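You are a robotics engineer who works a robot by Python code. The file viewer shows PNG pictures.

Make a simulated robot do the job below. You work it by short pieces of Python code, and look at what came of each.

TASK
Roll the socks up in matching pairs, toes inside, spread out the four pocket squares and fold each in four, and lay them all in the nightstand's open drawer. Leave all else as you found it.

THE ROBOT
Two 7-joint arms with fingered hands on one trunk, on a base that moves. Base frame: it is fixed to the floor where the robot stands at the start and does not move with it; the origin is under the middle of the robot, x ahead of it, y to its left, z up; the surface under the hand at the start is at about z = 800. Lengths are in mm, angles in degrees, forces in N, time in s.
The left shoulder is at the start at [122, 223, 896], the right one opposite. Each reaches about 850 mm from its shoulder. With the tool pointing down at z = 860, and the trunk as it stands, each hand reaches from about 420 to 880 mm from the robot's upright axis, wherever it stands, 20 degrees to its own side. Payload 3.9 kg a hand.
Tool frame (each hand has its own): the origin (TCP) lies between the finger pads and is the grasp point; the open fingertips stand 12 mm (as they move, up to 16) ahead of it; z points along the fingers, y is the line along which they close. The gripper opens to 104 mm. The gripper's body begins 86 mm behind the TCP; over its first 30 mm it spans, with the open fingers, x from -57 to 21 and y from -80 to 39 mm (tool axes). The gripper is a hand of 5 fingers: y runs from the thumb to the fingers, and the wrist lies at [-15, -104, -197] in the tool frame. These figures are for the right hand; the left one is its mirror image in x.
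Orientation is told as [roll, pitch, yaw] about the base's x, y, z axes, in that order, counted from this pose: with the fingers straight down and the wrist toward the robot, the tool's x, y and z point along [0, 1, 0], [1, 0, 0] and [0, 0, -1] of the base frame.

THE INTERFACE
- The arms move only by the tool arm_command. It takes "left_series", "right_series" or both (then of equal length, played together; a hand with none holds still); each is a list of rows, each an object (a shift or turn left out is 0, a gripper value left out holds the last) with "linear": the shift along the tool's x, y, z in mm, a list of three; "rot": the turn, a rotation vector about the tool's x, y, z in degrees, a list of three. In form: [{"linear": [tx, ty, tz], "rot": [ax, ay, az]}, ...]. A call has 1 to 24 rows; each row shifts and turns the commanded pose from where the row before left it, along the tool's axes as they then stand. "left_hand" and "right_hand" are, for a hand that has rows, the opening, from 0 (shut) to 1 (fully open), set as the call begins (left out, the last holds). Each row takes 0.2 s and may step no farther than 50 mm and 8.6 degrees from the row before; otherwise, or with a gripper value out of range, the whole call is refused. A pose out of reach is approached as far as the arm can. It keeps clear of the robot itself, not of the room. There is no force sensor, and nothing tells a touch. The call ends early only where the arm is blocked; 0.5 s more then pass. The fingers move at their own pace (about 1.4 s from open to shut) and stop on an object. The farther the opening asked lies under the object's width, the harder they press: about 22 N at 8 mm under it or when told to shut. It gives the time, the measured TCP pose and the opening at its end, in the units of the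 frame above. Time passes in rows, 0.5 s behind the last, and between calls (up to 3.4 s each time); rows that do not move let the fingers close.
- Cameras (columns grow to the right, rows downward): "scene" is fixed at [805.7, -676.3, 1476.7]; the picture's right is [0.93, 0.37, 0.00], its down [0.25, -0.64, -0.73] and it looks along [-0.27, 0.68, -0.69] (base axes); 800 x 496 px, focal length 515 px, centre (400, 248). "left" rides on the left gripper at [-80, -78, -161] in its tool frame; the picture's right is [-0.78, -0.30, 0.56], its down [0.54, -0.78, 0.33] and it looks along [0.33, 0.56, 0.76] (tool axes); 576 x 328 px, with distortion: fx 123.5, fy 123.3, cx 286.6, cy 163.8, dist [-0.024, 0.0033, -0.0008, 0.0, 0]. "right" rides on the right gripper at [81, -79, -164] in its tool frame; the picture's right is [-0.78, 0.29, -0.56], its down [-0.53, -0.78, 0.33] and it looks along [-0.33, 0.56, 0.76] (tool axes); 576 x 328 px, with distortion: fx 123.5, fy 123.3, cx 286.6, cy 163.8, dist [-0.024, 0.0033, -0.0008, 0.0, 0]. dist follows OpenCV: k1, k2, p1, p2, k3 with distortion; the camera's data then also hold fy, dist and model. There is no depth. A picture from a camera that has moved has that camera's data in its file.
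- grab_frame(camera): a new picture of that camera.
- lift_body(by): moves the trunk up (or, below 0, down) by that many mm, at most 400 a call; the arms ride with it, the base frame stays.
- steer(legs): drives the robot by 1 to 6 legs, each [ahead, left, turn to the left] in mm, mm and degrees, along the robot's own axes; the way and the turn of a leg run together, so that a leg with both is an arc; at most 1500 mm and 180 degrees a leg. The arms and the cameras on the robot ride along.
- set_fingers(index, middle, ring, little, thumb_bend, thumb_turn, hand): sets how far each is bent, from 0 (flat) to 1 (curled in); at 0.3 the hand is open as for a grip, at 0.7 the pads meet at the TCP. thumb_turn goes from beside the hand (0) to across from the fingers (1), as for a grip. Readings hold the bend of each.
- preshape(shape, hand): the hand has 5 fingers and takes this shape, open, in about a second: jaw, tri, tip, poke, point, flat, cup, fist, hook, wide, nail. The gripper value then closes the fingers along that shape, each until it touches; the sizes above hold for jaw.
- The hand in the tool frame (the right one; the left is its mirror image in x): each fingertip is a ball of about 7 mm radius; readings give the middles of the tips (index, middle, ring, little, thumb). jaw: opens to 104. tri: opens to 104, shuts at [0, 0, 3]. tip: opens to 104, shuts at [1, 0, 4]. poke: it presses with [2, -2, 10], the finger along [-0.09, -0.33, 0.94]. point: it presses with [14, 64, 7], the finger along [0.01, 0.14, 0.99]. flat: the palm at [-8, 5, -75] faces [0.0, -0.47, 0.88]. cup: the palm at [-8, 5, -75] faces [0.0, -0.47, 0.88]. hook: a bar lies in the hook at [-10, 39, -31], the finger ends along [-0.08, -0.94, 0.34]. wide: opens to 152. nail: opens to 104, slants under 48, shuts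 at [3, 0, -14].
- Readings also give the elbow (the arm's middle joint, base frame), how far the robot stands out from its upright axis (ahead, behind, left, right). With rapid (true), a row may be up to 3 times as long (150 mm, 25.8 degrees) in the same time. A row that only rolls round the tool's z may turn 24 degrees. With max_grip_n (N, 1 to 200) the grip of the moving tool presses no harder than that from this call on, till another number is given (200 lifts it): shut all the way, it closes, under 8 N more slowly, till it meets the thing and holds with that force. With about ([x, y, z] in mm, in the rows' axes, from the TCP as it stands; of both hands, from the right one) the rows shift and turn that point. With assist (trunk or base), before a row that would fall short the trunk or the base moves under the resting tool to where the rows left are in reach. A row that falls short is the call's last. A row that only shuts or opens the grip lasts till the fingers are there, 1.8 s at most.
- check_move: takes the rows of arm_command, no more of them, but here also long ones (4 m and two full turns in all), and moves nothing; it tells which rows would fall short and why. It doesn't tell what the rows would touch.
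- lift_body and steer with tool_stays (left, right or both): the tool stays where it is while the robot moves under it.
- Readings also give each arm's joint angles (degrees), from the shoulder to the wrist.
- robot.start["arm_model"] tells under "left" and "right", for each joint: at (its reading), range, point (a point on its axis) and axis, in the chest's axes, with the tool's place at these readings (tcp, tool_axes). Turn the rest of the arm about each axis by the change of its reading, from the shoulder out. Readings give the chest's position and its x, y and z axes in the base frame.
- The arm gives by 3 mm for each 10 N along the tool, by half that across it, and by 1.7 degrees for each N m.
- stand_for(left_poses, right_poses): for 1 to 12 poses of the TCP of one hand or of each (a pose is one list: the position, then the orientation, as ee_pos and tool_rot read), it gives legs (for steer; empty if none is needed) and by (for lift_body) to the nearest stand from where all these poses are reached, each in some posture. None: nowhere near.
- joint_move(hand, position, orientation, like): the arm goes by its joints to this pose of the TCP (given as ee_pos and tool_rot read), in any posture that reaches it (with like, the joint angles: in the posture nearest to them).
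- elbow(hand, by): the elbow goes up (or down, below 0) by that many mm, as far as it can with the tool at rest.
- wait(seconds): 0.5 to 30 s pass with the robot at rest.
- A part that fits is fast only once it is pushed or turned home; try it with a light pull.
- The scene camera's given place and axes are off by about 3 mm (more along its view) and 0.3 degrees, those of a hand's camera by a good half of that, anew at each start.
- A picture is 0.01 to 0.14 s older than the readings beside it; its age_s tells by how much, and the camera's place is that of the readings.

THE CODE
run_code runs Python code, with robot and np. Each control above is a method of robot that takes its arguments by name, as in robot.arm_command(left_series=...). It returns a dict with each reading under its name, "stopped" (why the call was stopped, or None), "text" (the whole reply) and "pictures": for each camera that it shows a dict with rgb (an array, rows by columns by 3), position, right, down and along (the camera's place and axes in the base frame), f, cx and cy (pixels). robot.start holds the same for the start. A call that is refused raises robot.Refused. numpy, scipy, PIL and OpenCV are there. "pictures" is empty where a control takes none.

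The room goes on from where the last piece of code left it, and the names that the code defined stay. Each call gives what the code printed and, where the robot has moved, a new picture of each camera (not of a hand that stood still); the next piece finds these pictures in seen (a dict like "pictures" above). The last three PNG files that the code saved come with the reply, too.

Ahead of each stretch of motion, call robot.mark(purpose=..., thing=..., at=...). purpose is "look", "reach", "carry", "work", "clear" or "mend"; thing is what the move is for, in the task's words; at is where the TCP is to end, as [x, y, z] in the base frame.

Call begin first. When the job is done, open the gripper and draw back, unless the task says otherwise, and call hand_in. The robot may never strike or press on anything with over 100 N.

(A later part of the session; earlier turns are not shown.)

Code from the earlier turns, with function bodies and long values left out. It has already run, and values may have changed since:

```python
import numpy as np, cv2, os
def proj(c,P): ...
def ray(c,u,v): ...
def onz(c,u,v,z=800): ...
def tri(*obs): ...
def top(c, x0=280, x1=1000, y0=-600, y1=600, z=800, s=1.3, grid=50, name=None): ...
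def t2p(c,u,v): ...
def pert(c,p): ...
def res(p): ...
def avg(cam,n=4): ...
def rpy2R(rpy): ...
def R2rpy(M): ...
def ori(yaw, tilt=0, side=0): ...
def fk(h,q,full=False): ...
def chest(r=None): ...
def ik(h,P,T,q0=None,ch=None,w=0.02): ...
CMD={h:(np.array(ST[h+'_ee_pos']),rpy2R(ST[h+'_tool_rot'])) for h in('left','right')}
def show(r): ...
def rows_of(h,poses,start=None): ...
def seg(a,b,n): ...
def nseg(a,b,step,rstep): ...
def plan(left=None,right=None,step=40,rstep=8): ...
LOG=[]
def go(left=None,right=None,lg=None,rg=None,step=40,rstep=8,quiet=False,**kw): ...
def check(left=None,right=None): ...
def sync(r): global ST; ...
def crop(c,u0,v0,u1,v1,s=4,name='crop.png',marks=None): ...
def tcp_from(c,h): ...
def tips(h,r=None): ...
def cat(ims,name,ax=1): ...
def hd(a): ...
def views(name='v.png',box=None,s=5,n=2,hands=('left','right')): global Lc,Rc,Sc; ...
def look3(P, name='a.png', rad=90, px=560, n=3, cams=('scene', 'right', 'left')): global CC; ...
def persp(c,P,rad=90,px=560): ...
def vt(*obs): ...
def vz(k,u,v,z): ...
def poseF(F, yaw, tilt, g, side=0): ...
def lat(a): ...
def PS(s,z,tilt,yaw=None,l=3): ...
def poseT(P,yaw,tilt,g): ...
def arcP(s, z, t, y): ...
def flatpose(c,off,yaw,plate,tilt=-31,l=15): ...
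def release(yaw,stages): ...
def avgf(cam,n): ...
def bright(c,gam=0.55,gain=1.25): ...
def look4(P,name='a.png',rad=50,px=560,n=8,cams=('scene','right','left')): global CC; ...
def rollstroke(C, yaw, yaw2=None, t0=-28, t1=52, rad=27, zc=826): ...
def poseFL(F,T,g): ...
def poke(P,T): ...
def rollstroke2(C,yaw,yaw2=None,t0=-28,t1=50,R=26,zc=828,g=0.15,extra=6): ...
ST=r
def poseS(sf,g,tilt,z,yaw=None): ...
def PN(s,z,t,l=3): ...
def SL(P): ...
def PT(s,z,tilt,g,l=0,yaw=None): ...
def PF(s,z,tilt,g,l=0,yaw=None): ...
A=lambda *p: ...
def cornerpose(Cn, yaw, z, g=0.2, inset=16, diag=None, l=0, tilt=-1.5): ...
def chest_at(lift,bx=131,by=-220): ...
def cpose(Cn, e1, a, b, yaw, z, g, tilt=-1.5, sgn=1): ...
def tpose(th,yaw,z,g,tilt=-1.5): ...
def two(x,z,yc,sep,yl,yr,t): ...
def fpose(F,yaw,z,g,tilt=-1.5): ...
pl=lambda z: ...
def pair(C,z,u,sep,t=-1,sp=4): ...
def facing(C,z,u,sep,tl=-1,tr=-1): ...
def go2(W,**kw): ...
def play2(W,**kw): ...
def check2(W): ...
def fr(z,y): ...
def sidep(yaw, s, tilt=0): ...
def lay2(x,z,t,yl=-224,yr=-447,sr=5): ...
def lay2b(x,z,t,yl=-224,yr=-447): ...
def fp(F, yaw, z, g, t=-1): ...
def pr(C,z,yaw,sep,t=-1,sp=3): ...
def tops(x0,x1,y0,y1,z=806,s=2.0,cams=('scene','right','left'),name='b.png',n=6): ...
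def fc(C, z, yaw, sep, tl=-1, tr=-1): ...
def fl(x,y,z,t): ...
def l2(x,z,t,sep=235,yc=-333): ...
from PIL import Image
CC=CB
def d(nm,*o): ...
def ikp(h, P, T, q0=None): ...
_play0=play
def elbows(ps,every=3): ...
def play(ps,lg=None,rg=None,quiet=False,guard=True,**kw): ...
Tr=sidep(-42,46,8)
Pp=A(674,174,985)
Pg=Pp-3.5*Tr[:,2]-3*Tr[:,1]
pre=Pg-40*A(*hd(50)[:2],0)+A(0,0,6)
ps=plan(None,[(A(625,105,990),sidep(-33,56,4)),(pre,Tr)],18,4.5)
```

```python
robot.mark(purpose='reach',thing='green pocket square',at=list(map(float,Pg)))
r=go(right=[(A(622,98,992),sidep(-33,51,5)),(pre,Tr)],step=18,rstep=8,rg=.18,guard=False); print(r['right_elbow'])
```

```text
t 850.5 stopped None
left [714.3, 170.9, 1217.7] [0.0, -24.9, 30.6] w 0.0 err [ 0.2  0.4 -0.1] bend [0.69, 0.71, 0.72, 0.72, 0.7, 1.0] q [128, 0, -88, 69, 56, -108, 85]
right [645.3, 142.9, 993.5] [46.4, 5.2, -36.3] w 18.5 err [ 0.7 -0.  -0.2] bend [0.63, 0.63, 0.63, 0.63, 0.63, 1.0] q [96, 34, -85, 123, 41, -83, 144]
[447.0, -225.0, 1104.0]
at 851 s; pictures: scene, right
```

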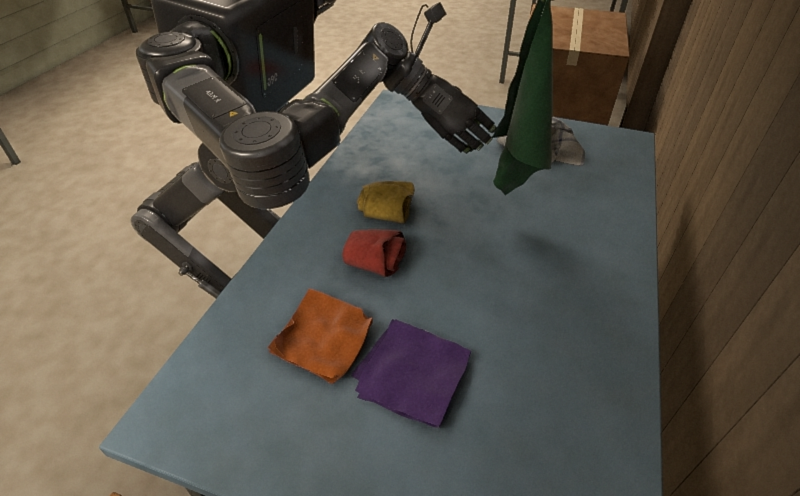

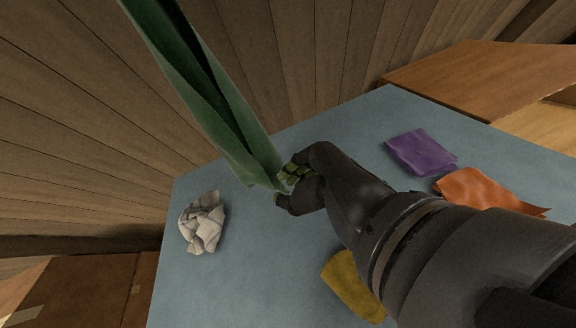

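```python
look4(A(665,165,985),rad=55,px=640,n=12); print(tips('right').round(0))
```

```text
[[663. 138. 994.]
 [656. 129. 982.]
 [646. 118. 972.]
 [636. 103. 969.]
 [634. 155. 993.]]
at 851 s; pictures: a.png
```

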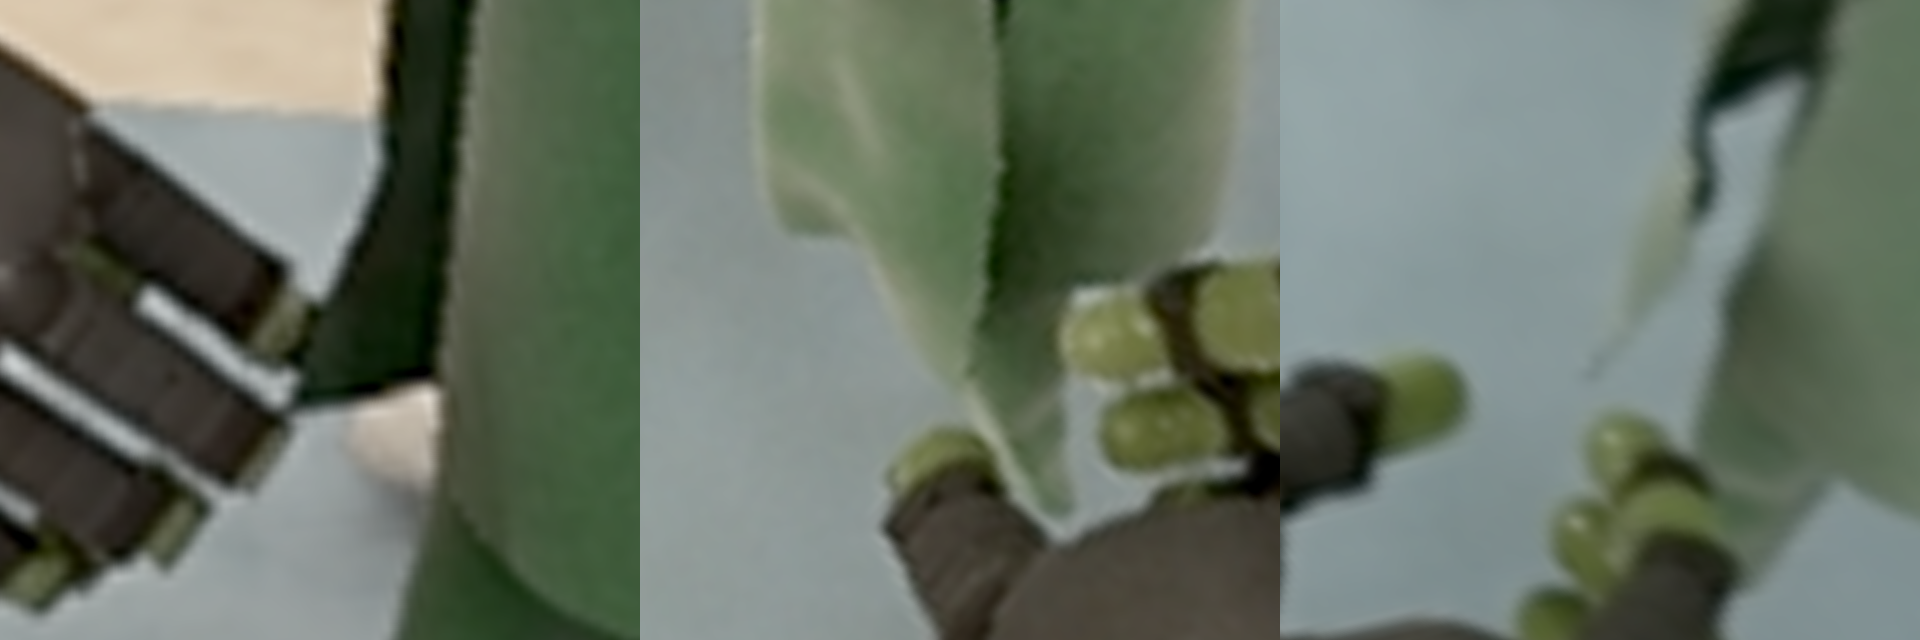

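```python
from PIL import ImageDraw
def overlay(pts,src='a.png',name='b.png',rad=7):
    im=Image.open(src).convert('RGB');D=ImageDraw.Draw(im)
    for i,k in enumerate(CC):
        c=CC[k]['virt']
        for P,col in pts:
            v=np.array(P)-np.array(c['position']);zz=v@np.array(c['along'])
            u=c['f']*(v@np.array(c['right']))/zz+c['cx'];w=c['f']*(v@np.array(c['down']))/zz+c['cy'];rr=c['f']*rad/zz
            if 0<=u<2*c['cx']:
                u+=i*2*c['cx'];D.ellipse([u-rr,w-rr,u+rr,w+rr],outline=col,width=2)
    im.save(name)
t0=tips('right');dv=Pg-pre
overlay([(t0[i]+dv*s,col) for s in (0,.5,1) for i,col in ((0,'red'),(1,'orange'),(4,'blue'))]+[(Pp,'white')])
```

```text
at 851 s; pictures: b.png
```

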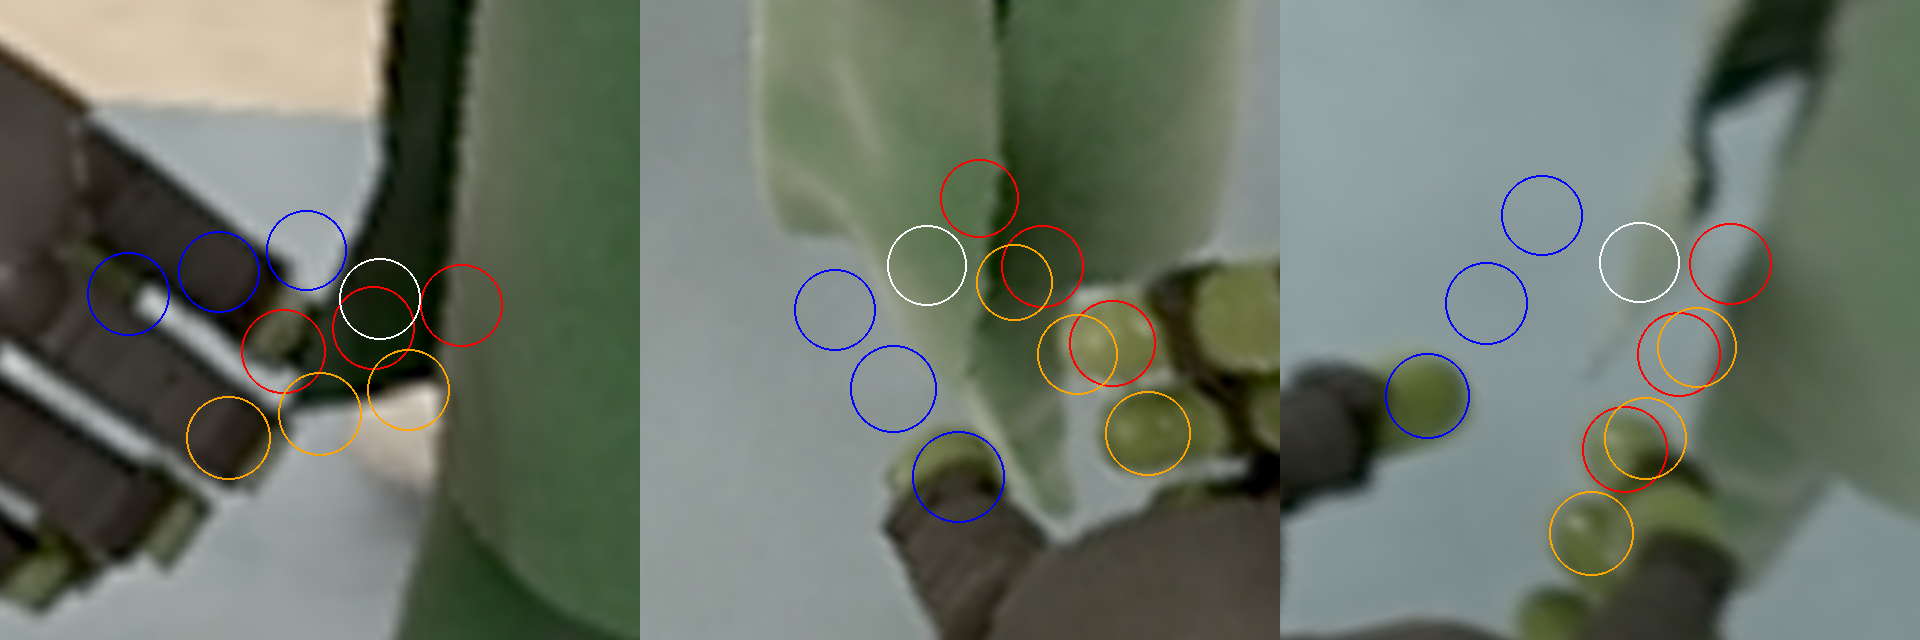

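```python
Pg=Pg+A(1,1,3)
r=go(right=[(Pg,Tr)],step=11,quiet=True)
r=play(dict(right=[(Pg,Tr)]*4),rg=0,max_grip_n=7); print(r['right_elbow'])
```

```text
t 853.9 stopped None
left [714.2, 170.9, 1217.9] [0.0, -24.9, 30.6] w 0.0 err [0.1 0.4 0.1] bend [0.69, 0.71, 0.72, 0.72, 0.7, 1.0] q [128, 0, -88, 69, 56, -108, 85]
right [671.4, 174.7, 990.7] [46.5, 5.1, -36.2] w 0.0 err [0.1 0.1 0. ] bend [0.68, 0.71, 0.72, 0.72, 0.7, 1.0] q [96, 28, -86, 115, 40, -82, 143]
[464.0, -193.0, 1104.0]
at 854 s; pictures: scene, right
```

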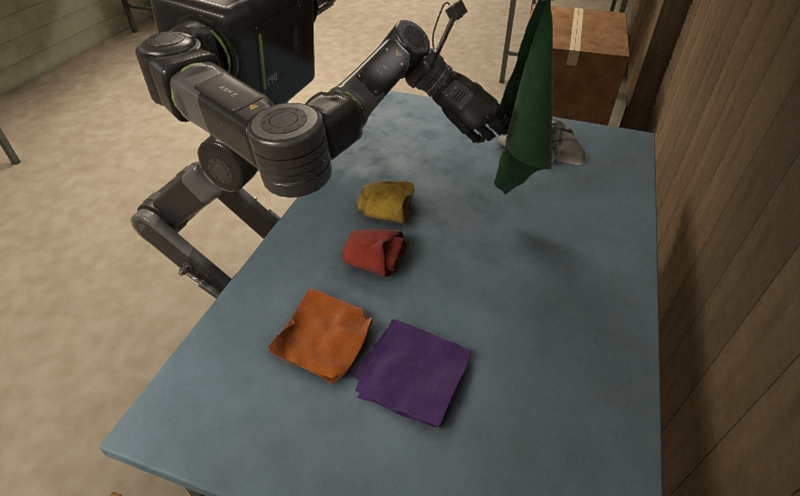

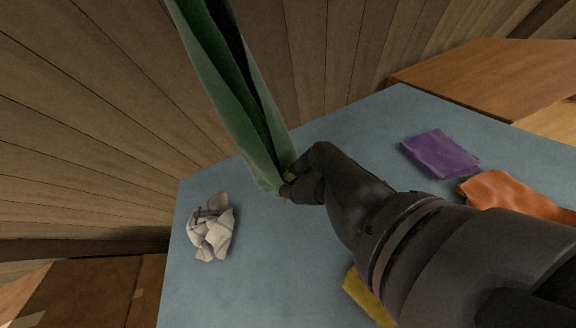

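```python
look4(A(675,172,985),rad=55,px=640,n=12); print(tips('right').round(0))
```

```text
[[679. 179. 991.]
 [669. 172. 980.]
 [658. 161. 970.]
 [647. 144. 968.]
 [668. 180. 988.]]
at 855 s; pictures: a.png
```

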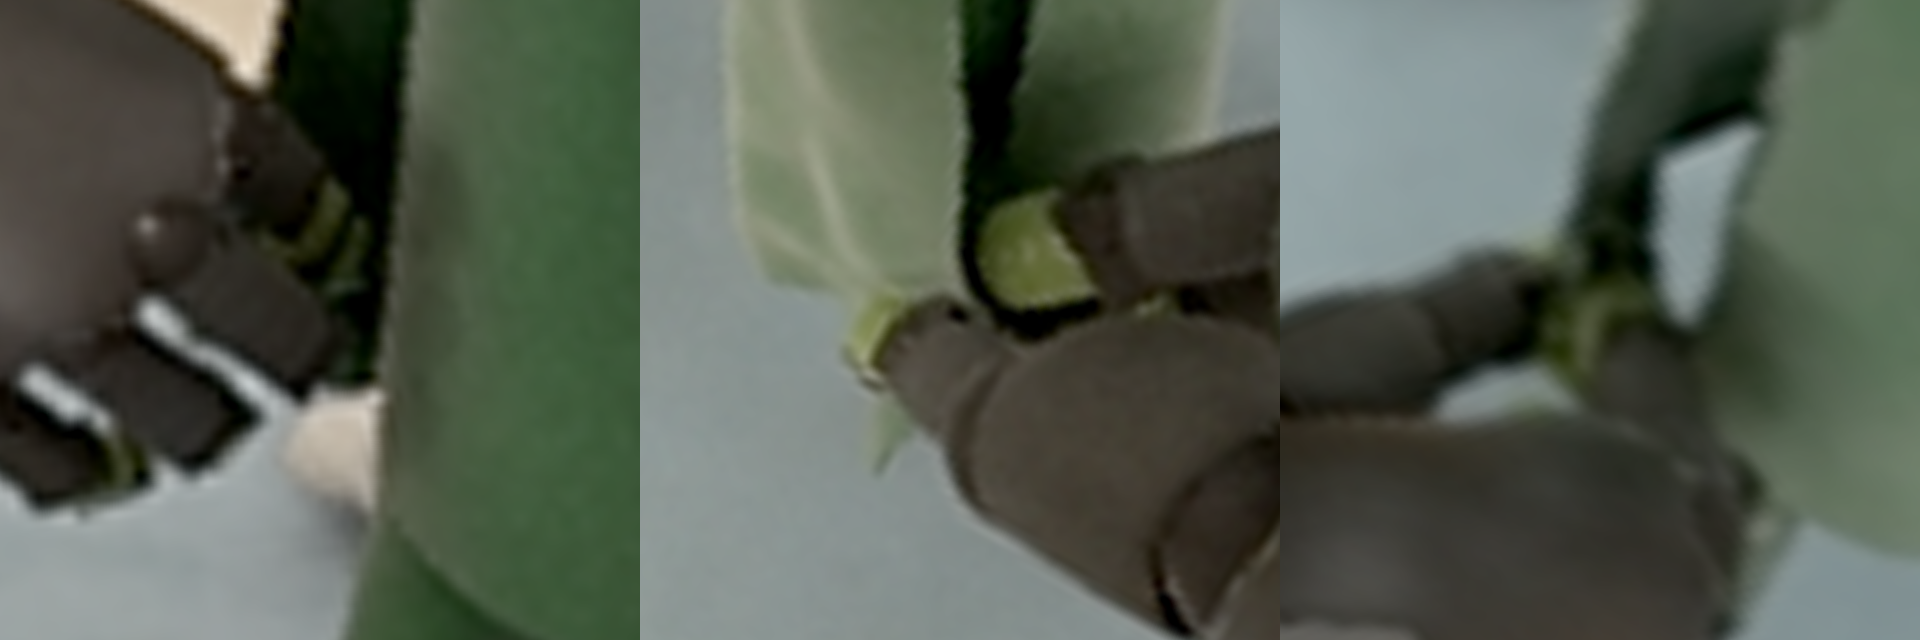

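```python
W=[((A(722,185,1212),sidep(30,0,-25)),(A(625,120,1035),sidep(-32,38,0))),
   ((A(740,215,1195),sidep(30,0,-25)),(A(625,55,1095),sidep(-20,26,-12))),
   ((A(765,248,1150),sidep(30,-4,-25)),(A(690,35,1120),sidep(-6,18,-20))),
   ((A(795,265,1105),sidep(30,-8,-25)),(A(785,37,1105),sidep(3,14,-25)))]
ps=plan([w[0] for w in W],[w[1] for w in W],26,6); print(len(ps['left']),{h:e[:,2] for h,e in elbows(ps).items()})
if check2(W):
    robot.mark(purpose='work',thing='green pocket square',at=[785,37,1105])
    r=go2(W,step=26,rstep=6); print(r['left_elbow'],r['right_elbow']); robot.wait(seconds=1)
```

```text
15 {'left': array([1329., 1327., 1319., 1296., 1264., 1241.]), 'right': array([1075., 1154., 1213., 1205., 1175., 1152.])}
every row is in reach
left fingertips at the last pose, as now bent (base frame): [[804.0, 262.0, 1103.0], [792.0, 276.0, 1101.0], [781.0, 289.0, 1101.0], [771.0, 301.0, 1110.0], [793.0, 263.0, 1099.0]]
right fingertips at the last pose, as now bent (base frame): [[789.0, 43.0, 1105.0], [788.0, 27.0, 1100.0], [785.0, 9.0, 1099.0], [782.0, -8.0, 1106.0], [780.0, 37.0, 1100.0]]
t 858.9 stopped None
left [794.6, 262.0, 1105.4] [-9.2, -24.4, 33.6] w 0.0 err [-0.4 -3.   0.4] bend [0.69, 0.71, 0.72, 0.72, 0.7, 1.0] q [117, 18, -96, 82, 48, -91, 96]
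right [783.3, 39.6, 1106.0] [15.1, -24.7, -3.0] w 0.0 err [-1.7  2.6  1. ] bend [0.68, 0.71, 0.72, 0.72, 0.7, 1.0] q [110, 39, -85, 94, 53, -59, 70]
[472.0, 468.0, 1215.0] [424.0, -249.0, 1165.0]
at 860 s; pictures: scene, right, left
```

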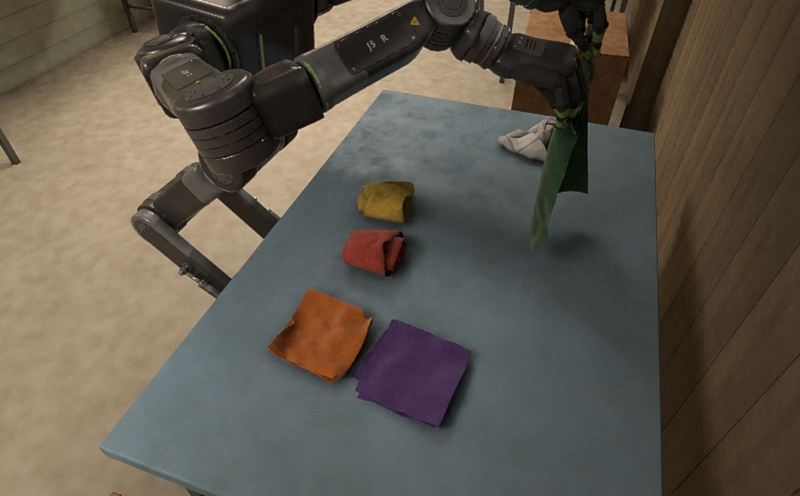

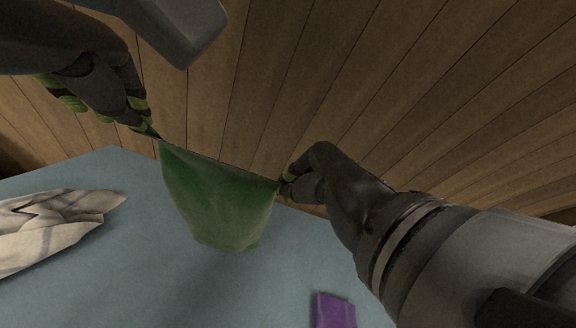

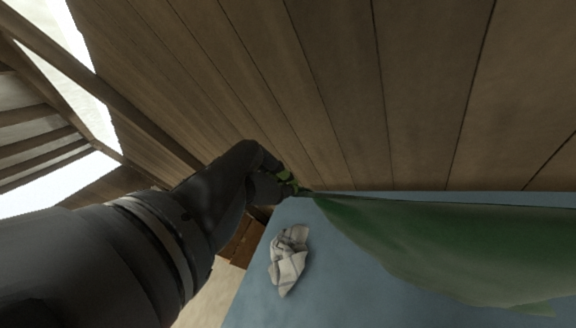

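```python
look4(A(790,150,990),rad=190,px=640,n=8,name='b.png')
look4(A(795,255,1085),rad=70,px=640,n=8)
```

```text
at 862 s; pictures: b.png, a.png
```

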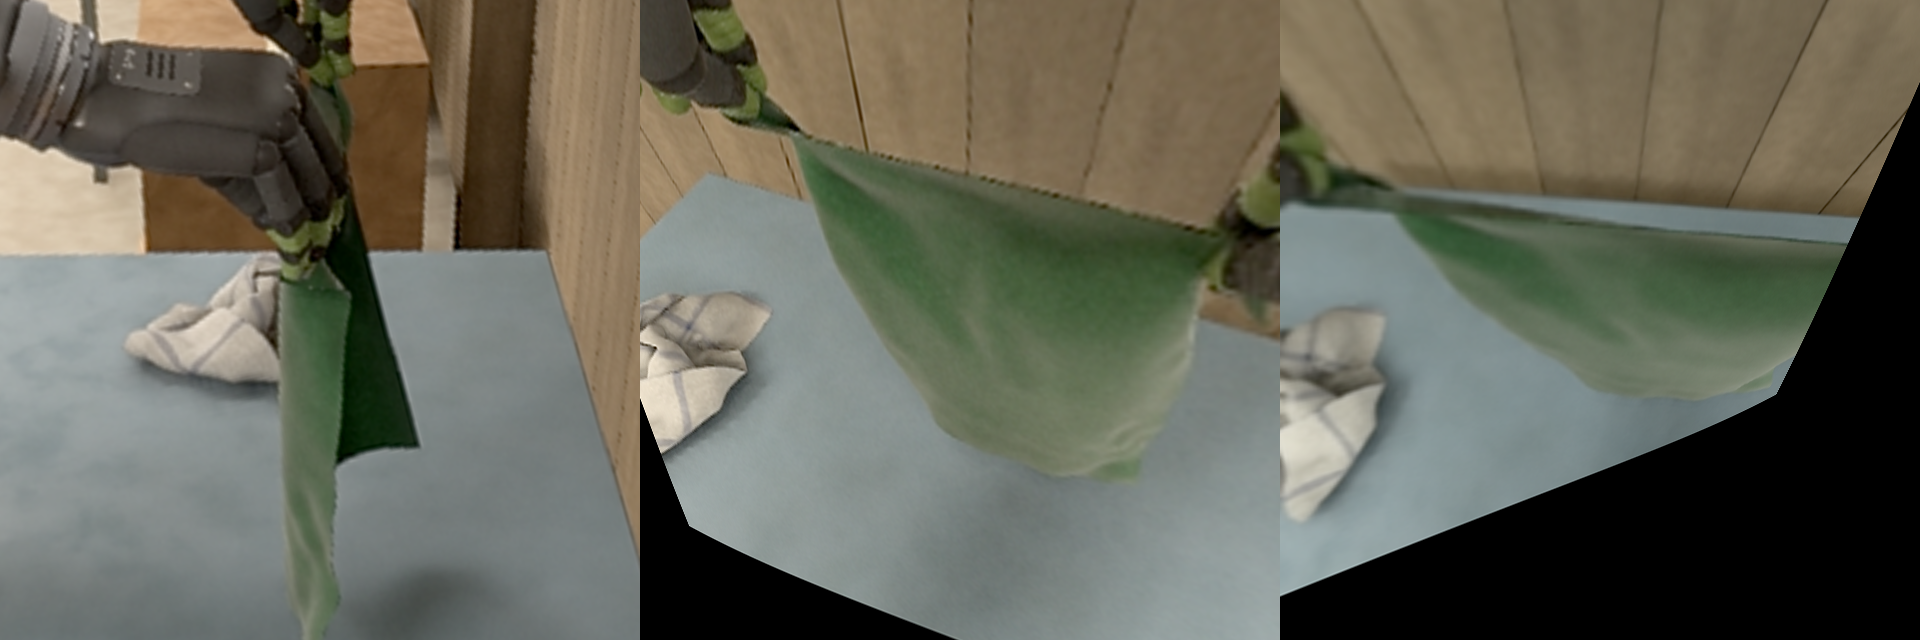

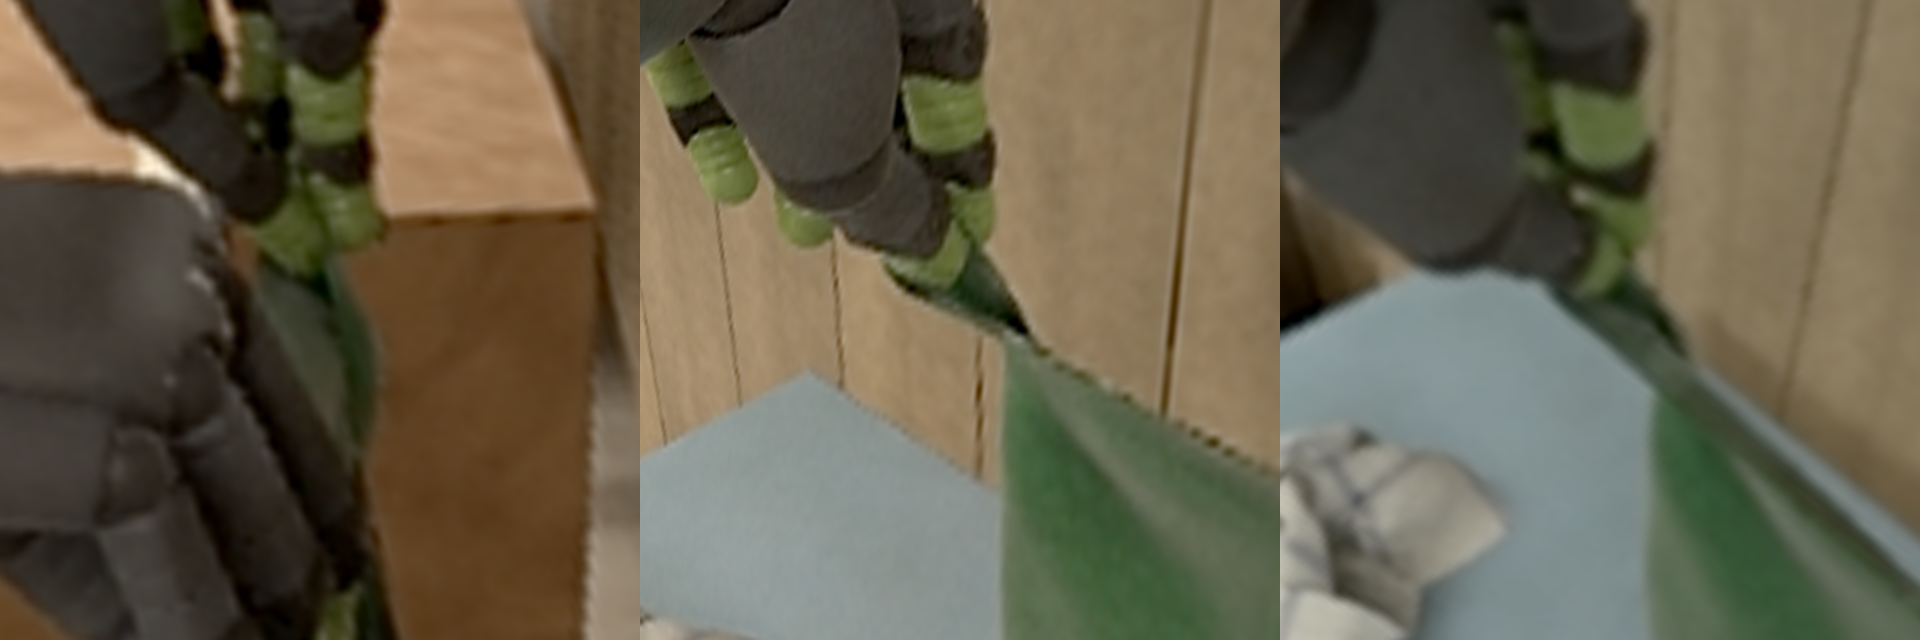

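```python
def lp(x,z,y,t=-25,sr=8): return ((A(x,y,z),sidep(30,-8,t)),(A(x-6,y-220,z),sidep(3,sr,t)))
W1=[lp(890,1085,318),lp(888,1045,312),lp(868,1015,288),lp(825,982,270)]
W2=[lp(722,902,263,-23,4),lp(664,850,262,-21,2),lp(636,825,262,-20,0)]
if check2(W1+W2):
    robot.mark(purpose='carry',thing='green pocket square',at=[636,262,825])
    r=go2(W1,step=[35,20,20,22],rstep=6)
```

```text
every row is in reach
left fingertips at the last pose, as now bent (base frame): [[645.0, 258.0, 822.0], [635.0, 272.0, 820.0], [623.0, 285.0, 820.0], [614.0, 298.0, 830.0], [635.0, 258.0, 819.0]]
right fingertips at the last pose, as now bent (base frame): [[636.0, 48.0, 822.0], [635.0, 30.0, 822.0], [632.0, 13.0, 825.0], [630.0, -2.0, 837.0], [627.0, 40.0, 819.0]]
t 865.0 stopped None
left [824.7, 269.0, 982.3] [-9.2, -24.9, 33.7] w 0.0 err [-0.3 -1.   0.3] bend [0.69, 0.71, 0.72, 0.72, 0.7, 1.0] q [105, 17, -102, 80, 37, -84, 105]
right [818.6, 49.9, 983.5] [9.0, -25.0, -0.8] w 0.0 err [-0.4 -0.1  1.5] bend [0.68, 0.71, 0.72, 0.72, 0.7, 1.0] q [98, 34, -91, 89, 37, -53, 76]
at 865 s; pictures: scene, right, left
```

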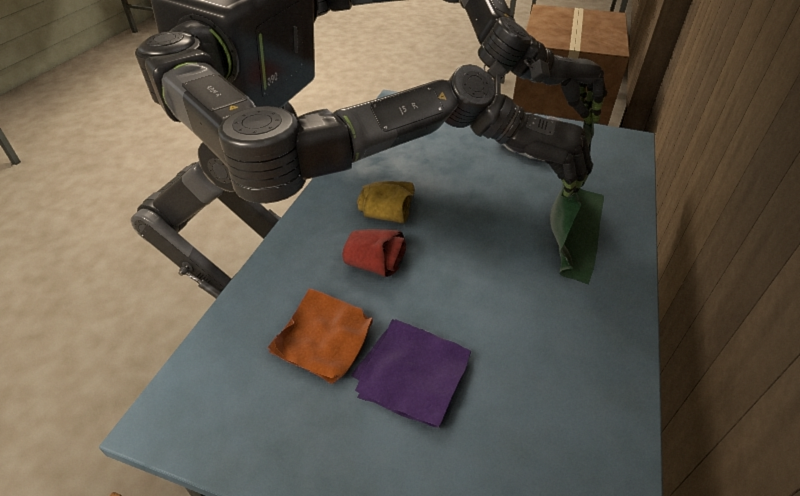

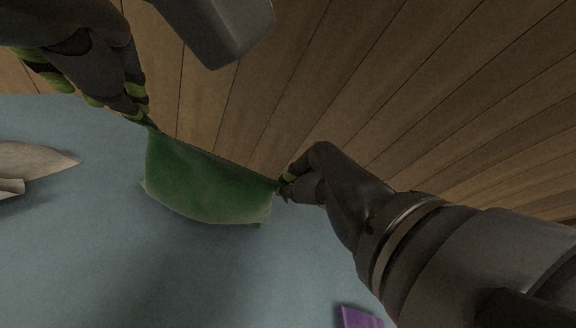

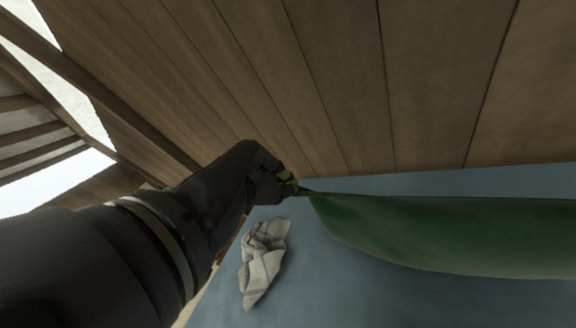

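```python
look4(A(840,150,870),rad=170,px=640,n=8,cams=('scene','right'))
```

```text
at 865 s; pictures: a.png
```

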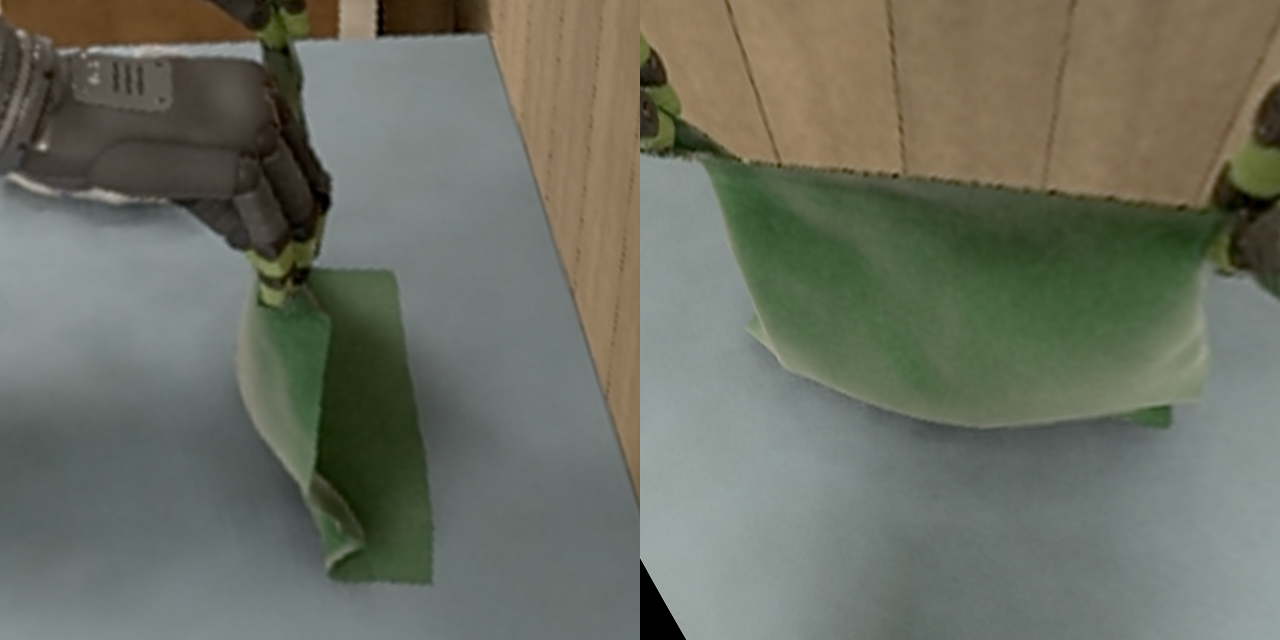

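```python
r=go2(W2,step=24,rstep=6); print(r['left_elbow'],r['right_elbow'])
```

```text
t 868.3 stopped None
left [636.1, 261.4, 824.3] [-8.9, -19.8, 32.9] w 0.0 err [ 0.1 -0.6 -0.7] bend [0.69, 0.71, 0.72, 0.72, 0.7, 1.0] q [91, 23, -110, 115, 27, -104, 132]
right [630.2, 41.8, 824.8] [-0.1, -20.4, 2.8] w 0.0 err [ 0.2 -0.2 -0.2] bend [0.68, 0.71, 0.72, 0.72, 0.7, 1.0] q [82, 44, -101, 124, 11, -76, 94]
[482.0, 499.0, 1066.0] [406.0, -271.0, 1039.0]
at 868 s; pictures: scene, right, left
```

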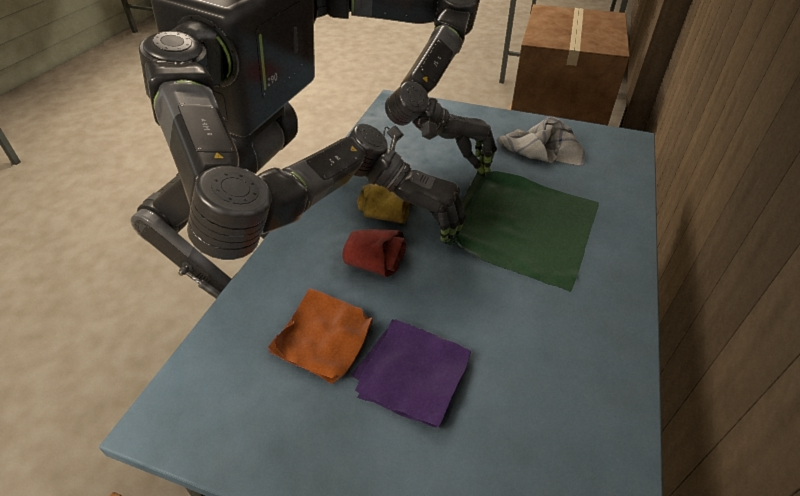

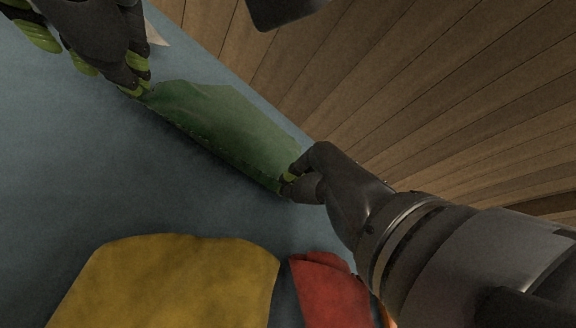

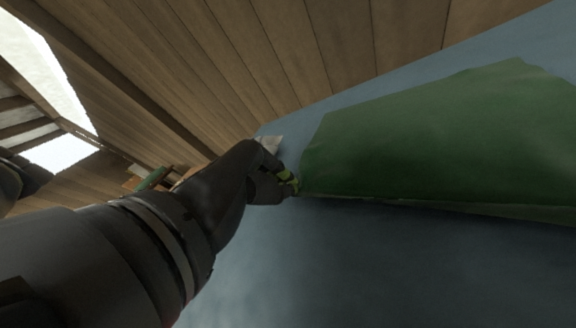

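```python
tops(560,960,-40,360,803,2,('scene','right','left'),'a.png')
```

```text
at 868 s; pictures: none, as the robot has not moved
```

```python
look4(A(650,250,815),rad=60,px=640,n=8,name='a.png')
look4(A(645,45,815),rad=60,px=640,n=8,name='b.png')
top(bright(avgf('scene',8)),560,960,-40,360,z=803,s=2,grid=20,name='c.png')
```

```text
at 868 s; pictures: a.png, b.png, c.png
```

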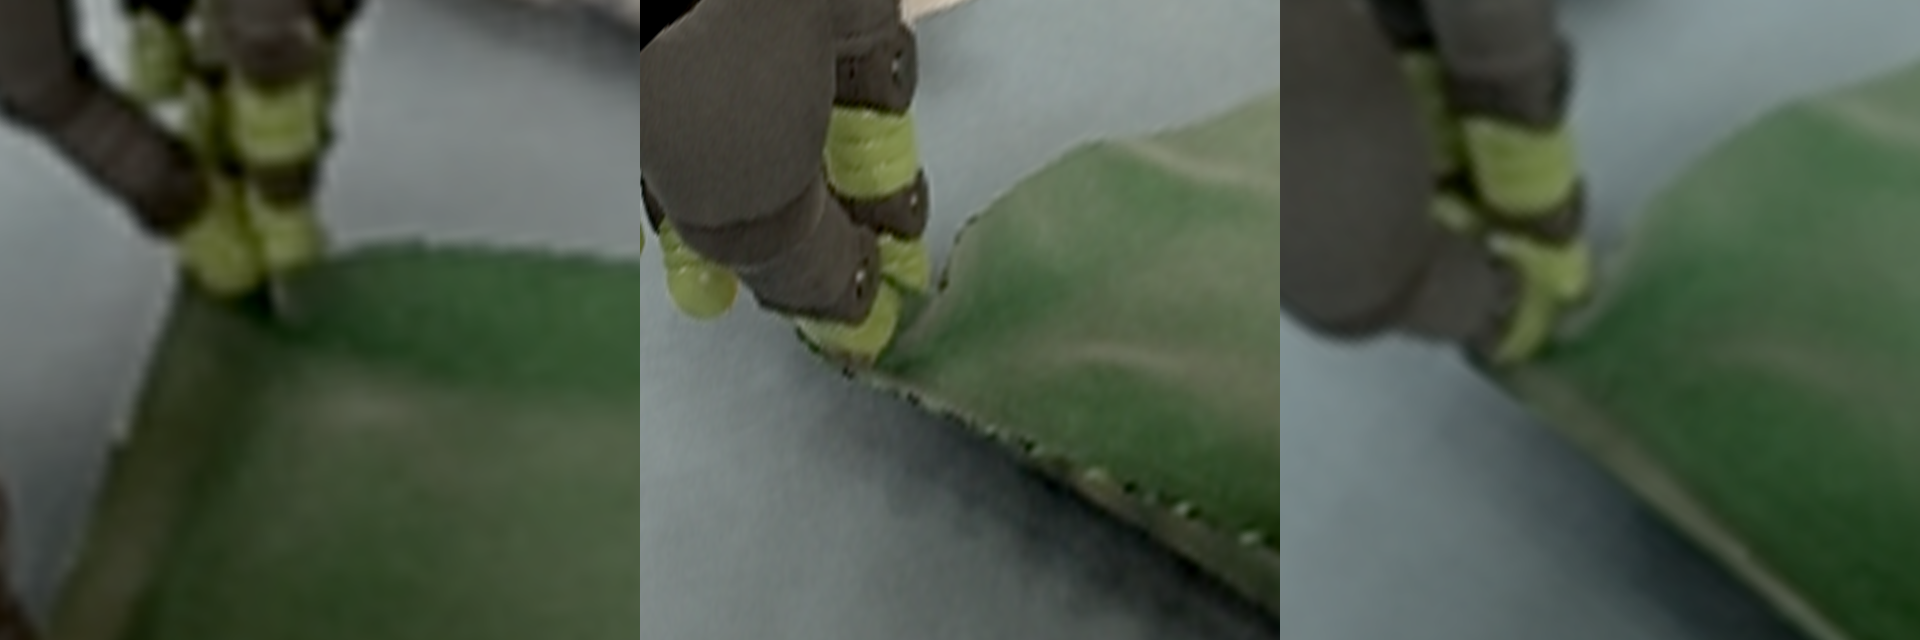

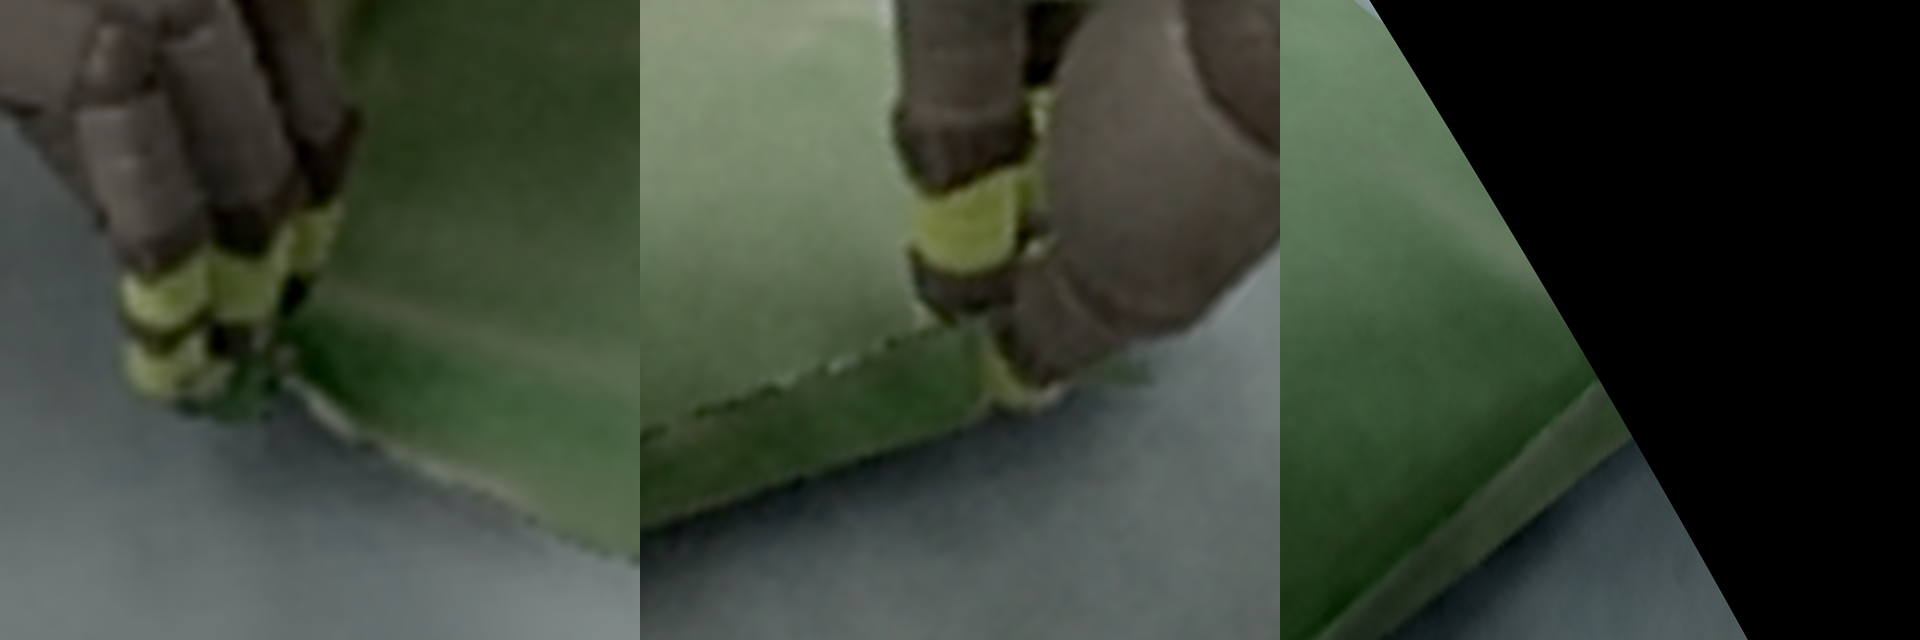

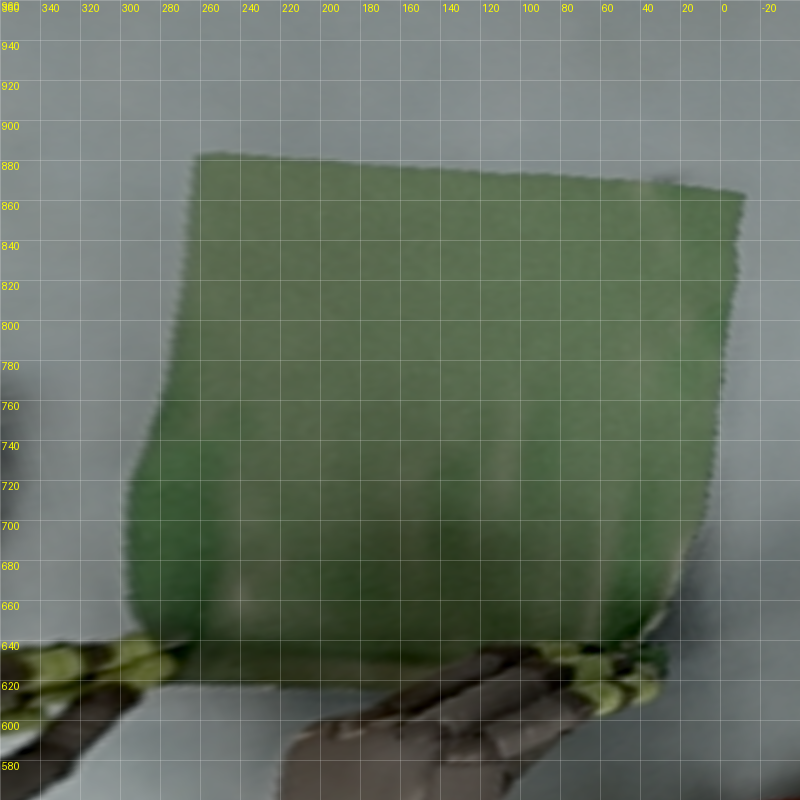

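```python
robot.mark(purpose='clear',thing='green pocket square',at=[640,272,905])
L0,R0_=CMD['left'],CMD['right']
rows=[(-1,0,1),(-4,2,2),(-9,5,4),(-15,9,7),(-21,13,13),(-25,15,24),(-22,15,42),(-10,13,62),(6,10,80)]
W=[((L0[0]+A(dx,dy,dz),L0[1]),(R0_[0]+A(dx,-dy*0.6,dz),R0_[1])) for dx,dy,dz in rows]
r=play2(W,lg=.22,rg=.22)
```

```text
t 870.6 stopped None
left [642.3, 272.8, 904.5] [-8.7, -19.7, 32.9] w 21.1 err [ 0.3  0.8 -0.5] bend [0.61, 0.61, 0.61, 0.61, 0.62, 1.0] q [100, 27, -104, 120, 36, -106, 126]
right [636.2, 36.5, 905.6] [-0.1, -20.3, 2.9] w 24.4 err [0.2 0.5 0.6] bend [0.61, 0.61, 0.61, 0.61, 0.6, 1.0] q [92, 46, -96, 128, 25, -78, 88]
at 871 s; pictures: scene, right, left
```

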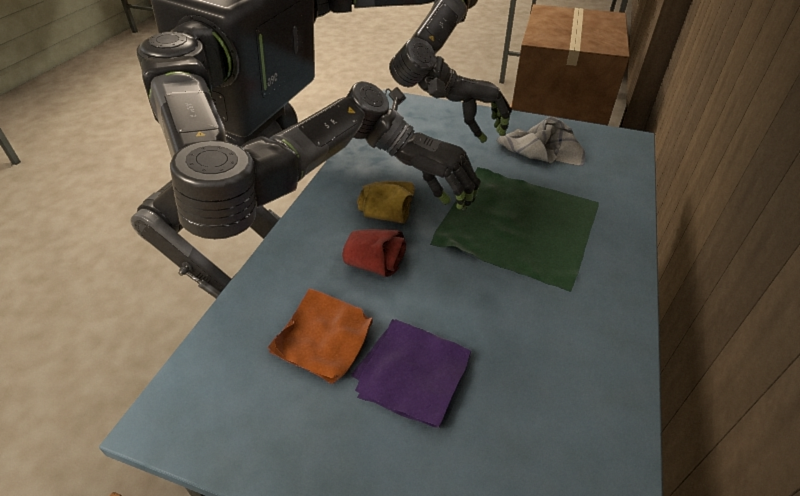

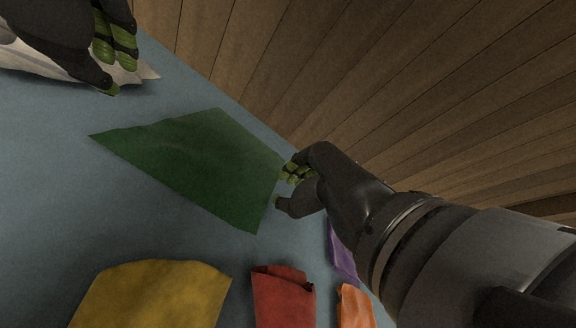

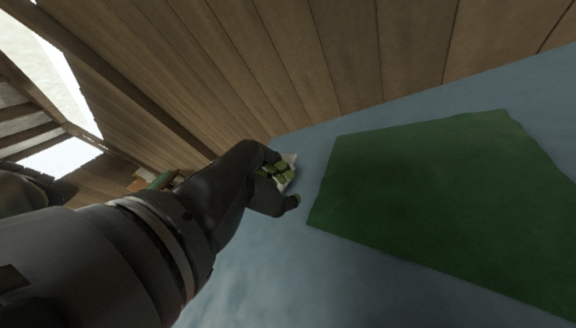

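```python
top(bright(avgf('scene',8)),560,960,-60,340,z=803,s=2,grid=20,name='a.png')
top(bright(avgf('right',8)),560,960,-60,340,z=803,s=2,grid=20,name='b.png')
top(bright(avgf('left',8)),560,960,-60,340,z=803,s=2,grid=20,name='c.png')
```

```text
at 871 s; pictures: a.png, b.png, c.png
```

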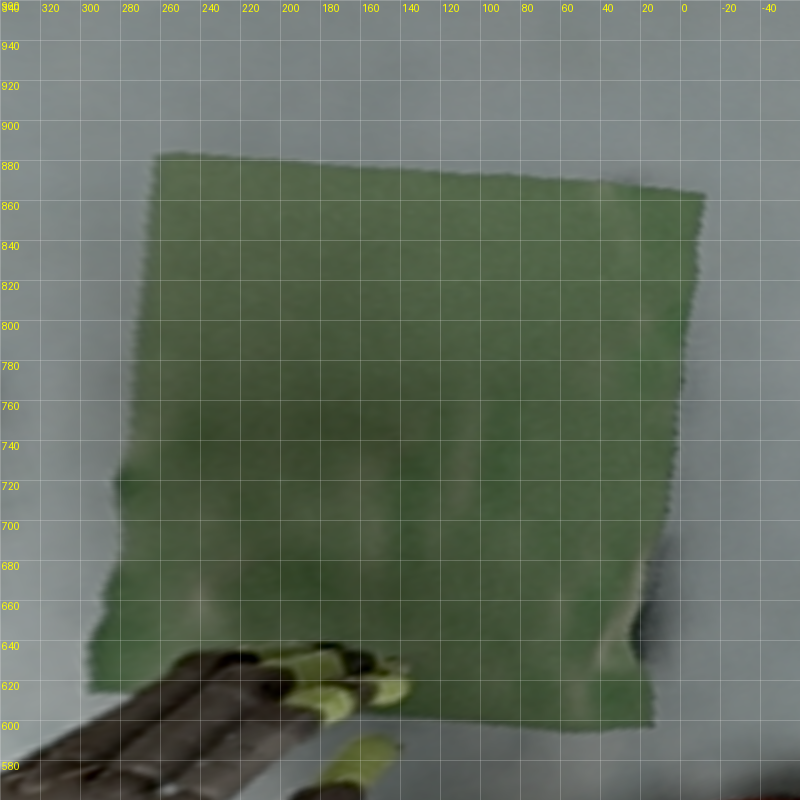

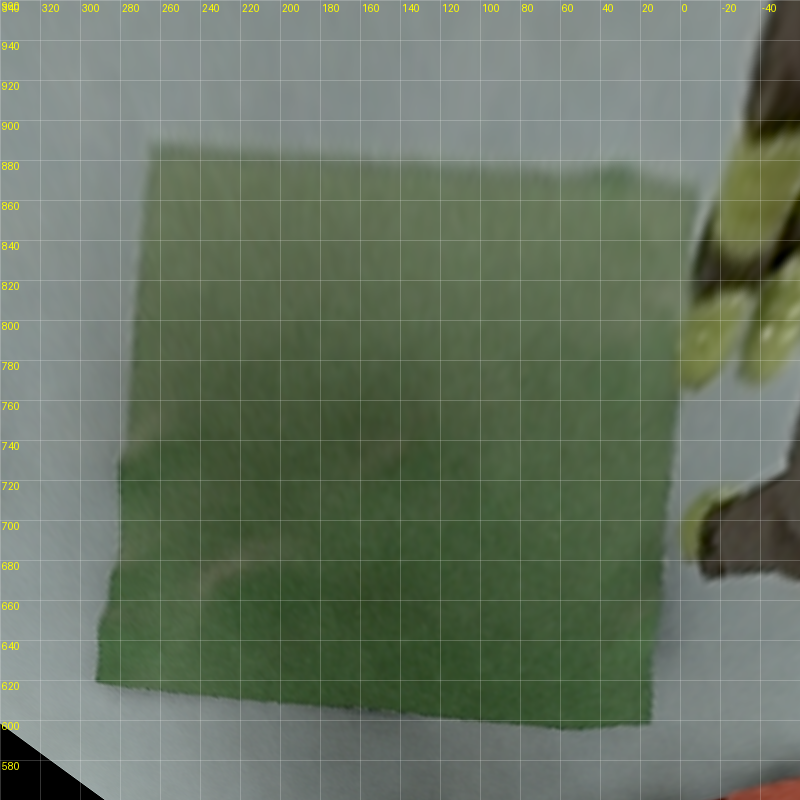

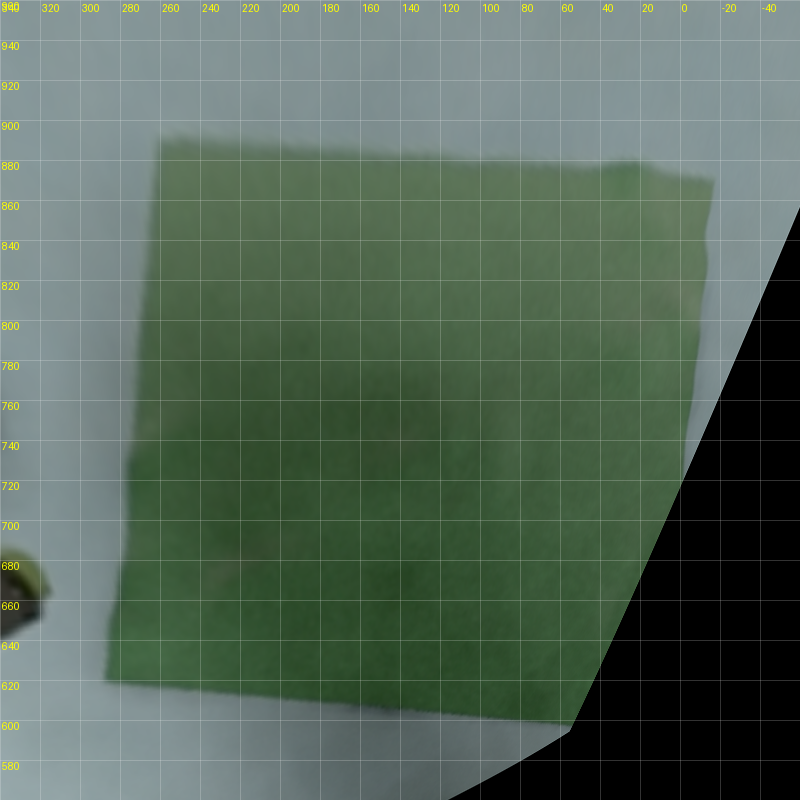

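```python
C=(739.5,138.5);yw=-4.6;sep=224
robot.mark(purpose='reach',thing='green pocket square',at=[739.5,138.5,811])
W=[pr((715,145),885,yw,sep,-8),pr(C,850,yw,sep),pr(C,824,yw,sep),pr(C,811.3,yw,sep)]
assert check2(W)
r=go2(W,lg=.58,rg=.58,step=[32,22,13,6.5],rstep=8,quiet=True)
robot.mark(purpose='work',thing='green pocket square',at=[739.5,138.5,965])
r=play2([pr(C,811.3,yw,sep)]*7,lg=0,rg=0,max_grip_n=7,quiet=True)
r=play2([pr(C,811.3+dz,yw,sep) for dz in (4,8,13,20,30,42,62,86,110,134,154)])
robot.wait(seconds=.6)
```

```text
every row is in reach
left fingertips at the last pose, as now bent (base frame): [[767.0, 241.0, 807.0], [769.0, 258.0, 807.0], [771.0, 275.0, 810.0], [775.0, 290.0, 823.0], [729.0, 252.0, 807.0]]
right fingertips at the last pose, as now bent (base frame): [[750.0, 31.0, 808.0], [749.0, 14.0, 808.0], [750.0, -2.0, 812.0], [751.0, -18.0, 825.0], [712.0, 26.0, 808.0]]
t 879.8 stopped None
left [747.9, 250.6, 965.3] [-0.3, -1.3, -7.8] w 0.0 err [-0.6  0.5  0. ] bend [0.7, 0.72, 0.72, 0.72, 0.7, 1.0] q [111, 29, -101, 88, 71, -64, 59]
right [730.6, 26.2, 965.8] [-0.3, -1.2, -1.6] w 0.0 err [ 0.1 -0.7  0.5] bend [0.7, 0.71, 0.71, 0.71, 0.7, 1.0] q [103, 35, -89, 94, 62, -76, 62]
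at 881 s; pictures: scene, right, left
```

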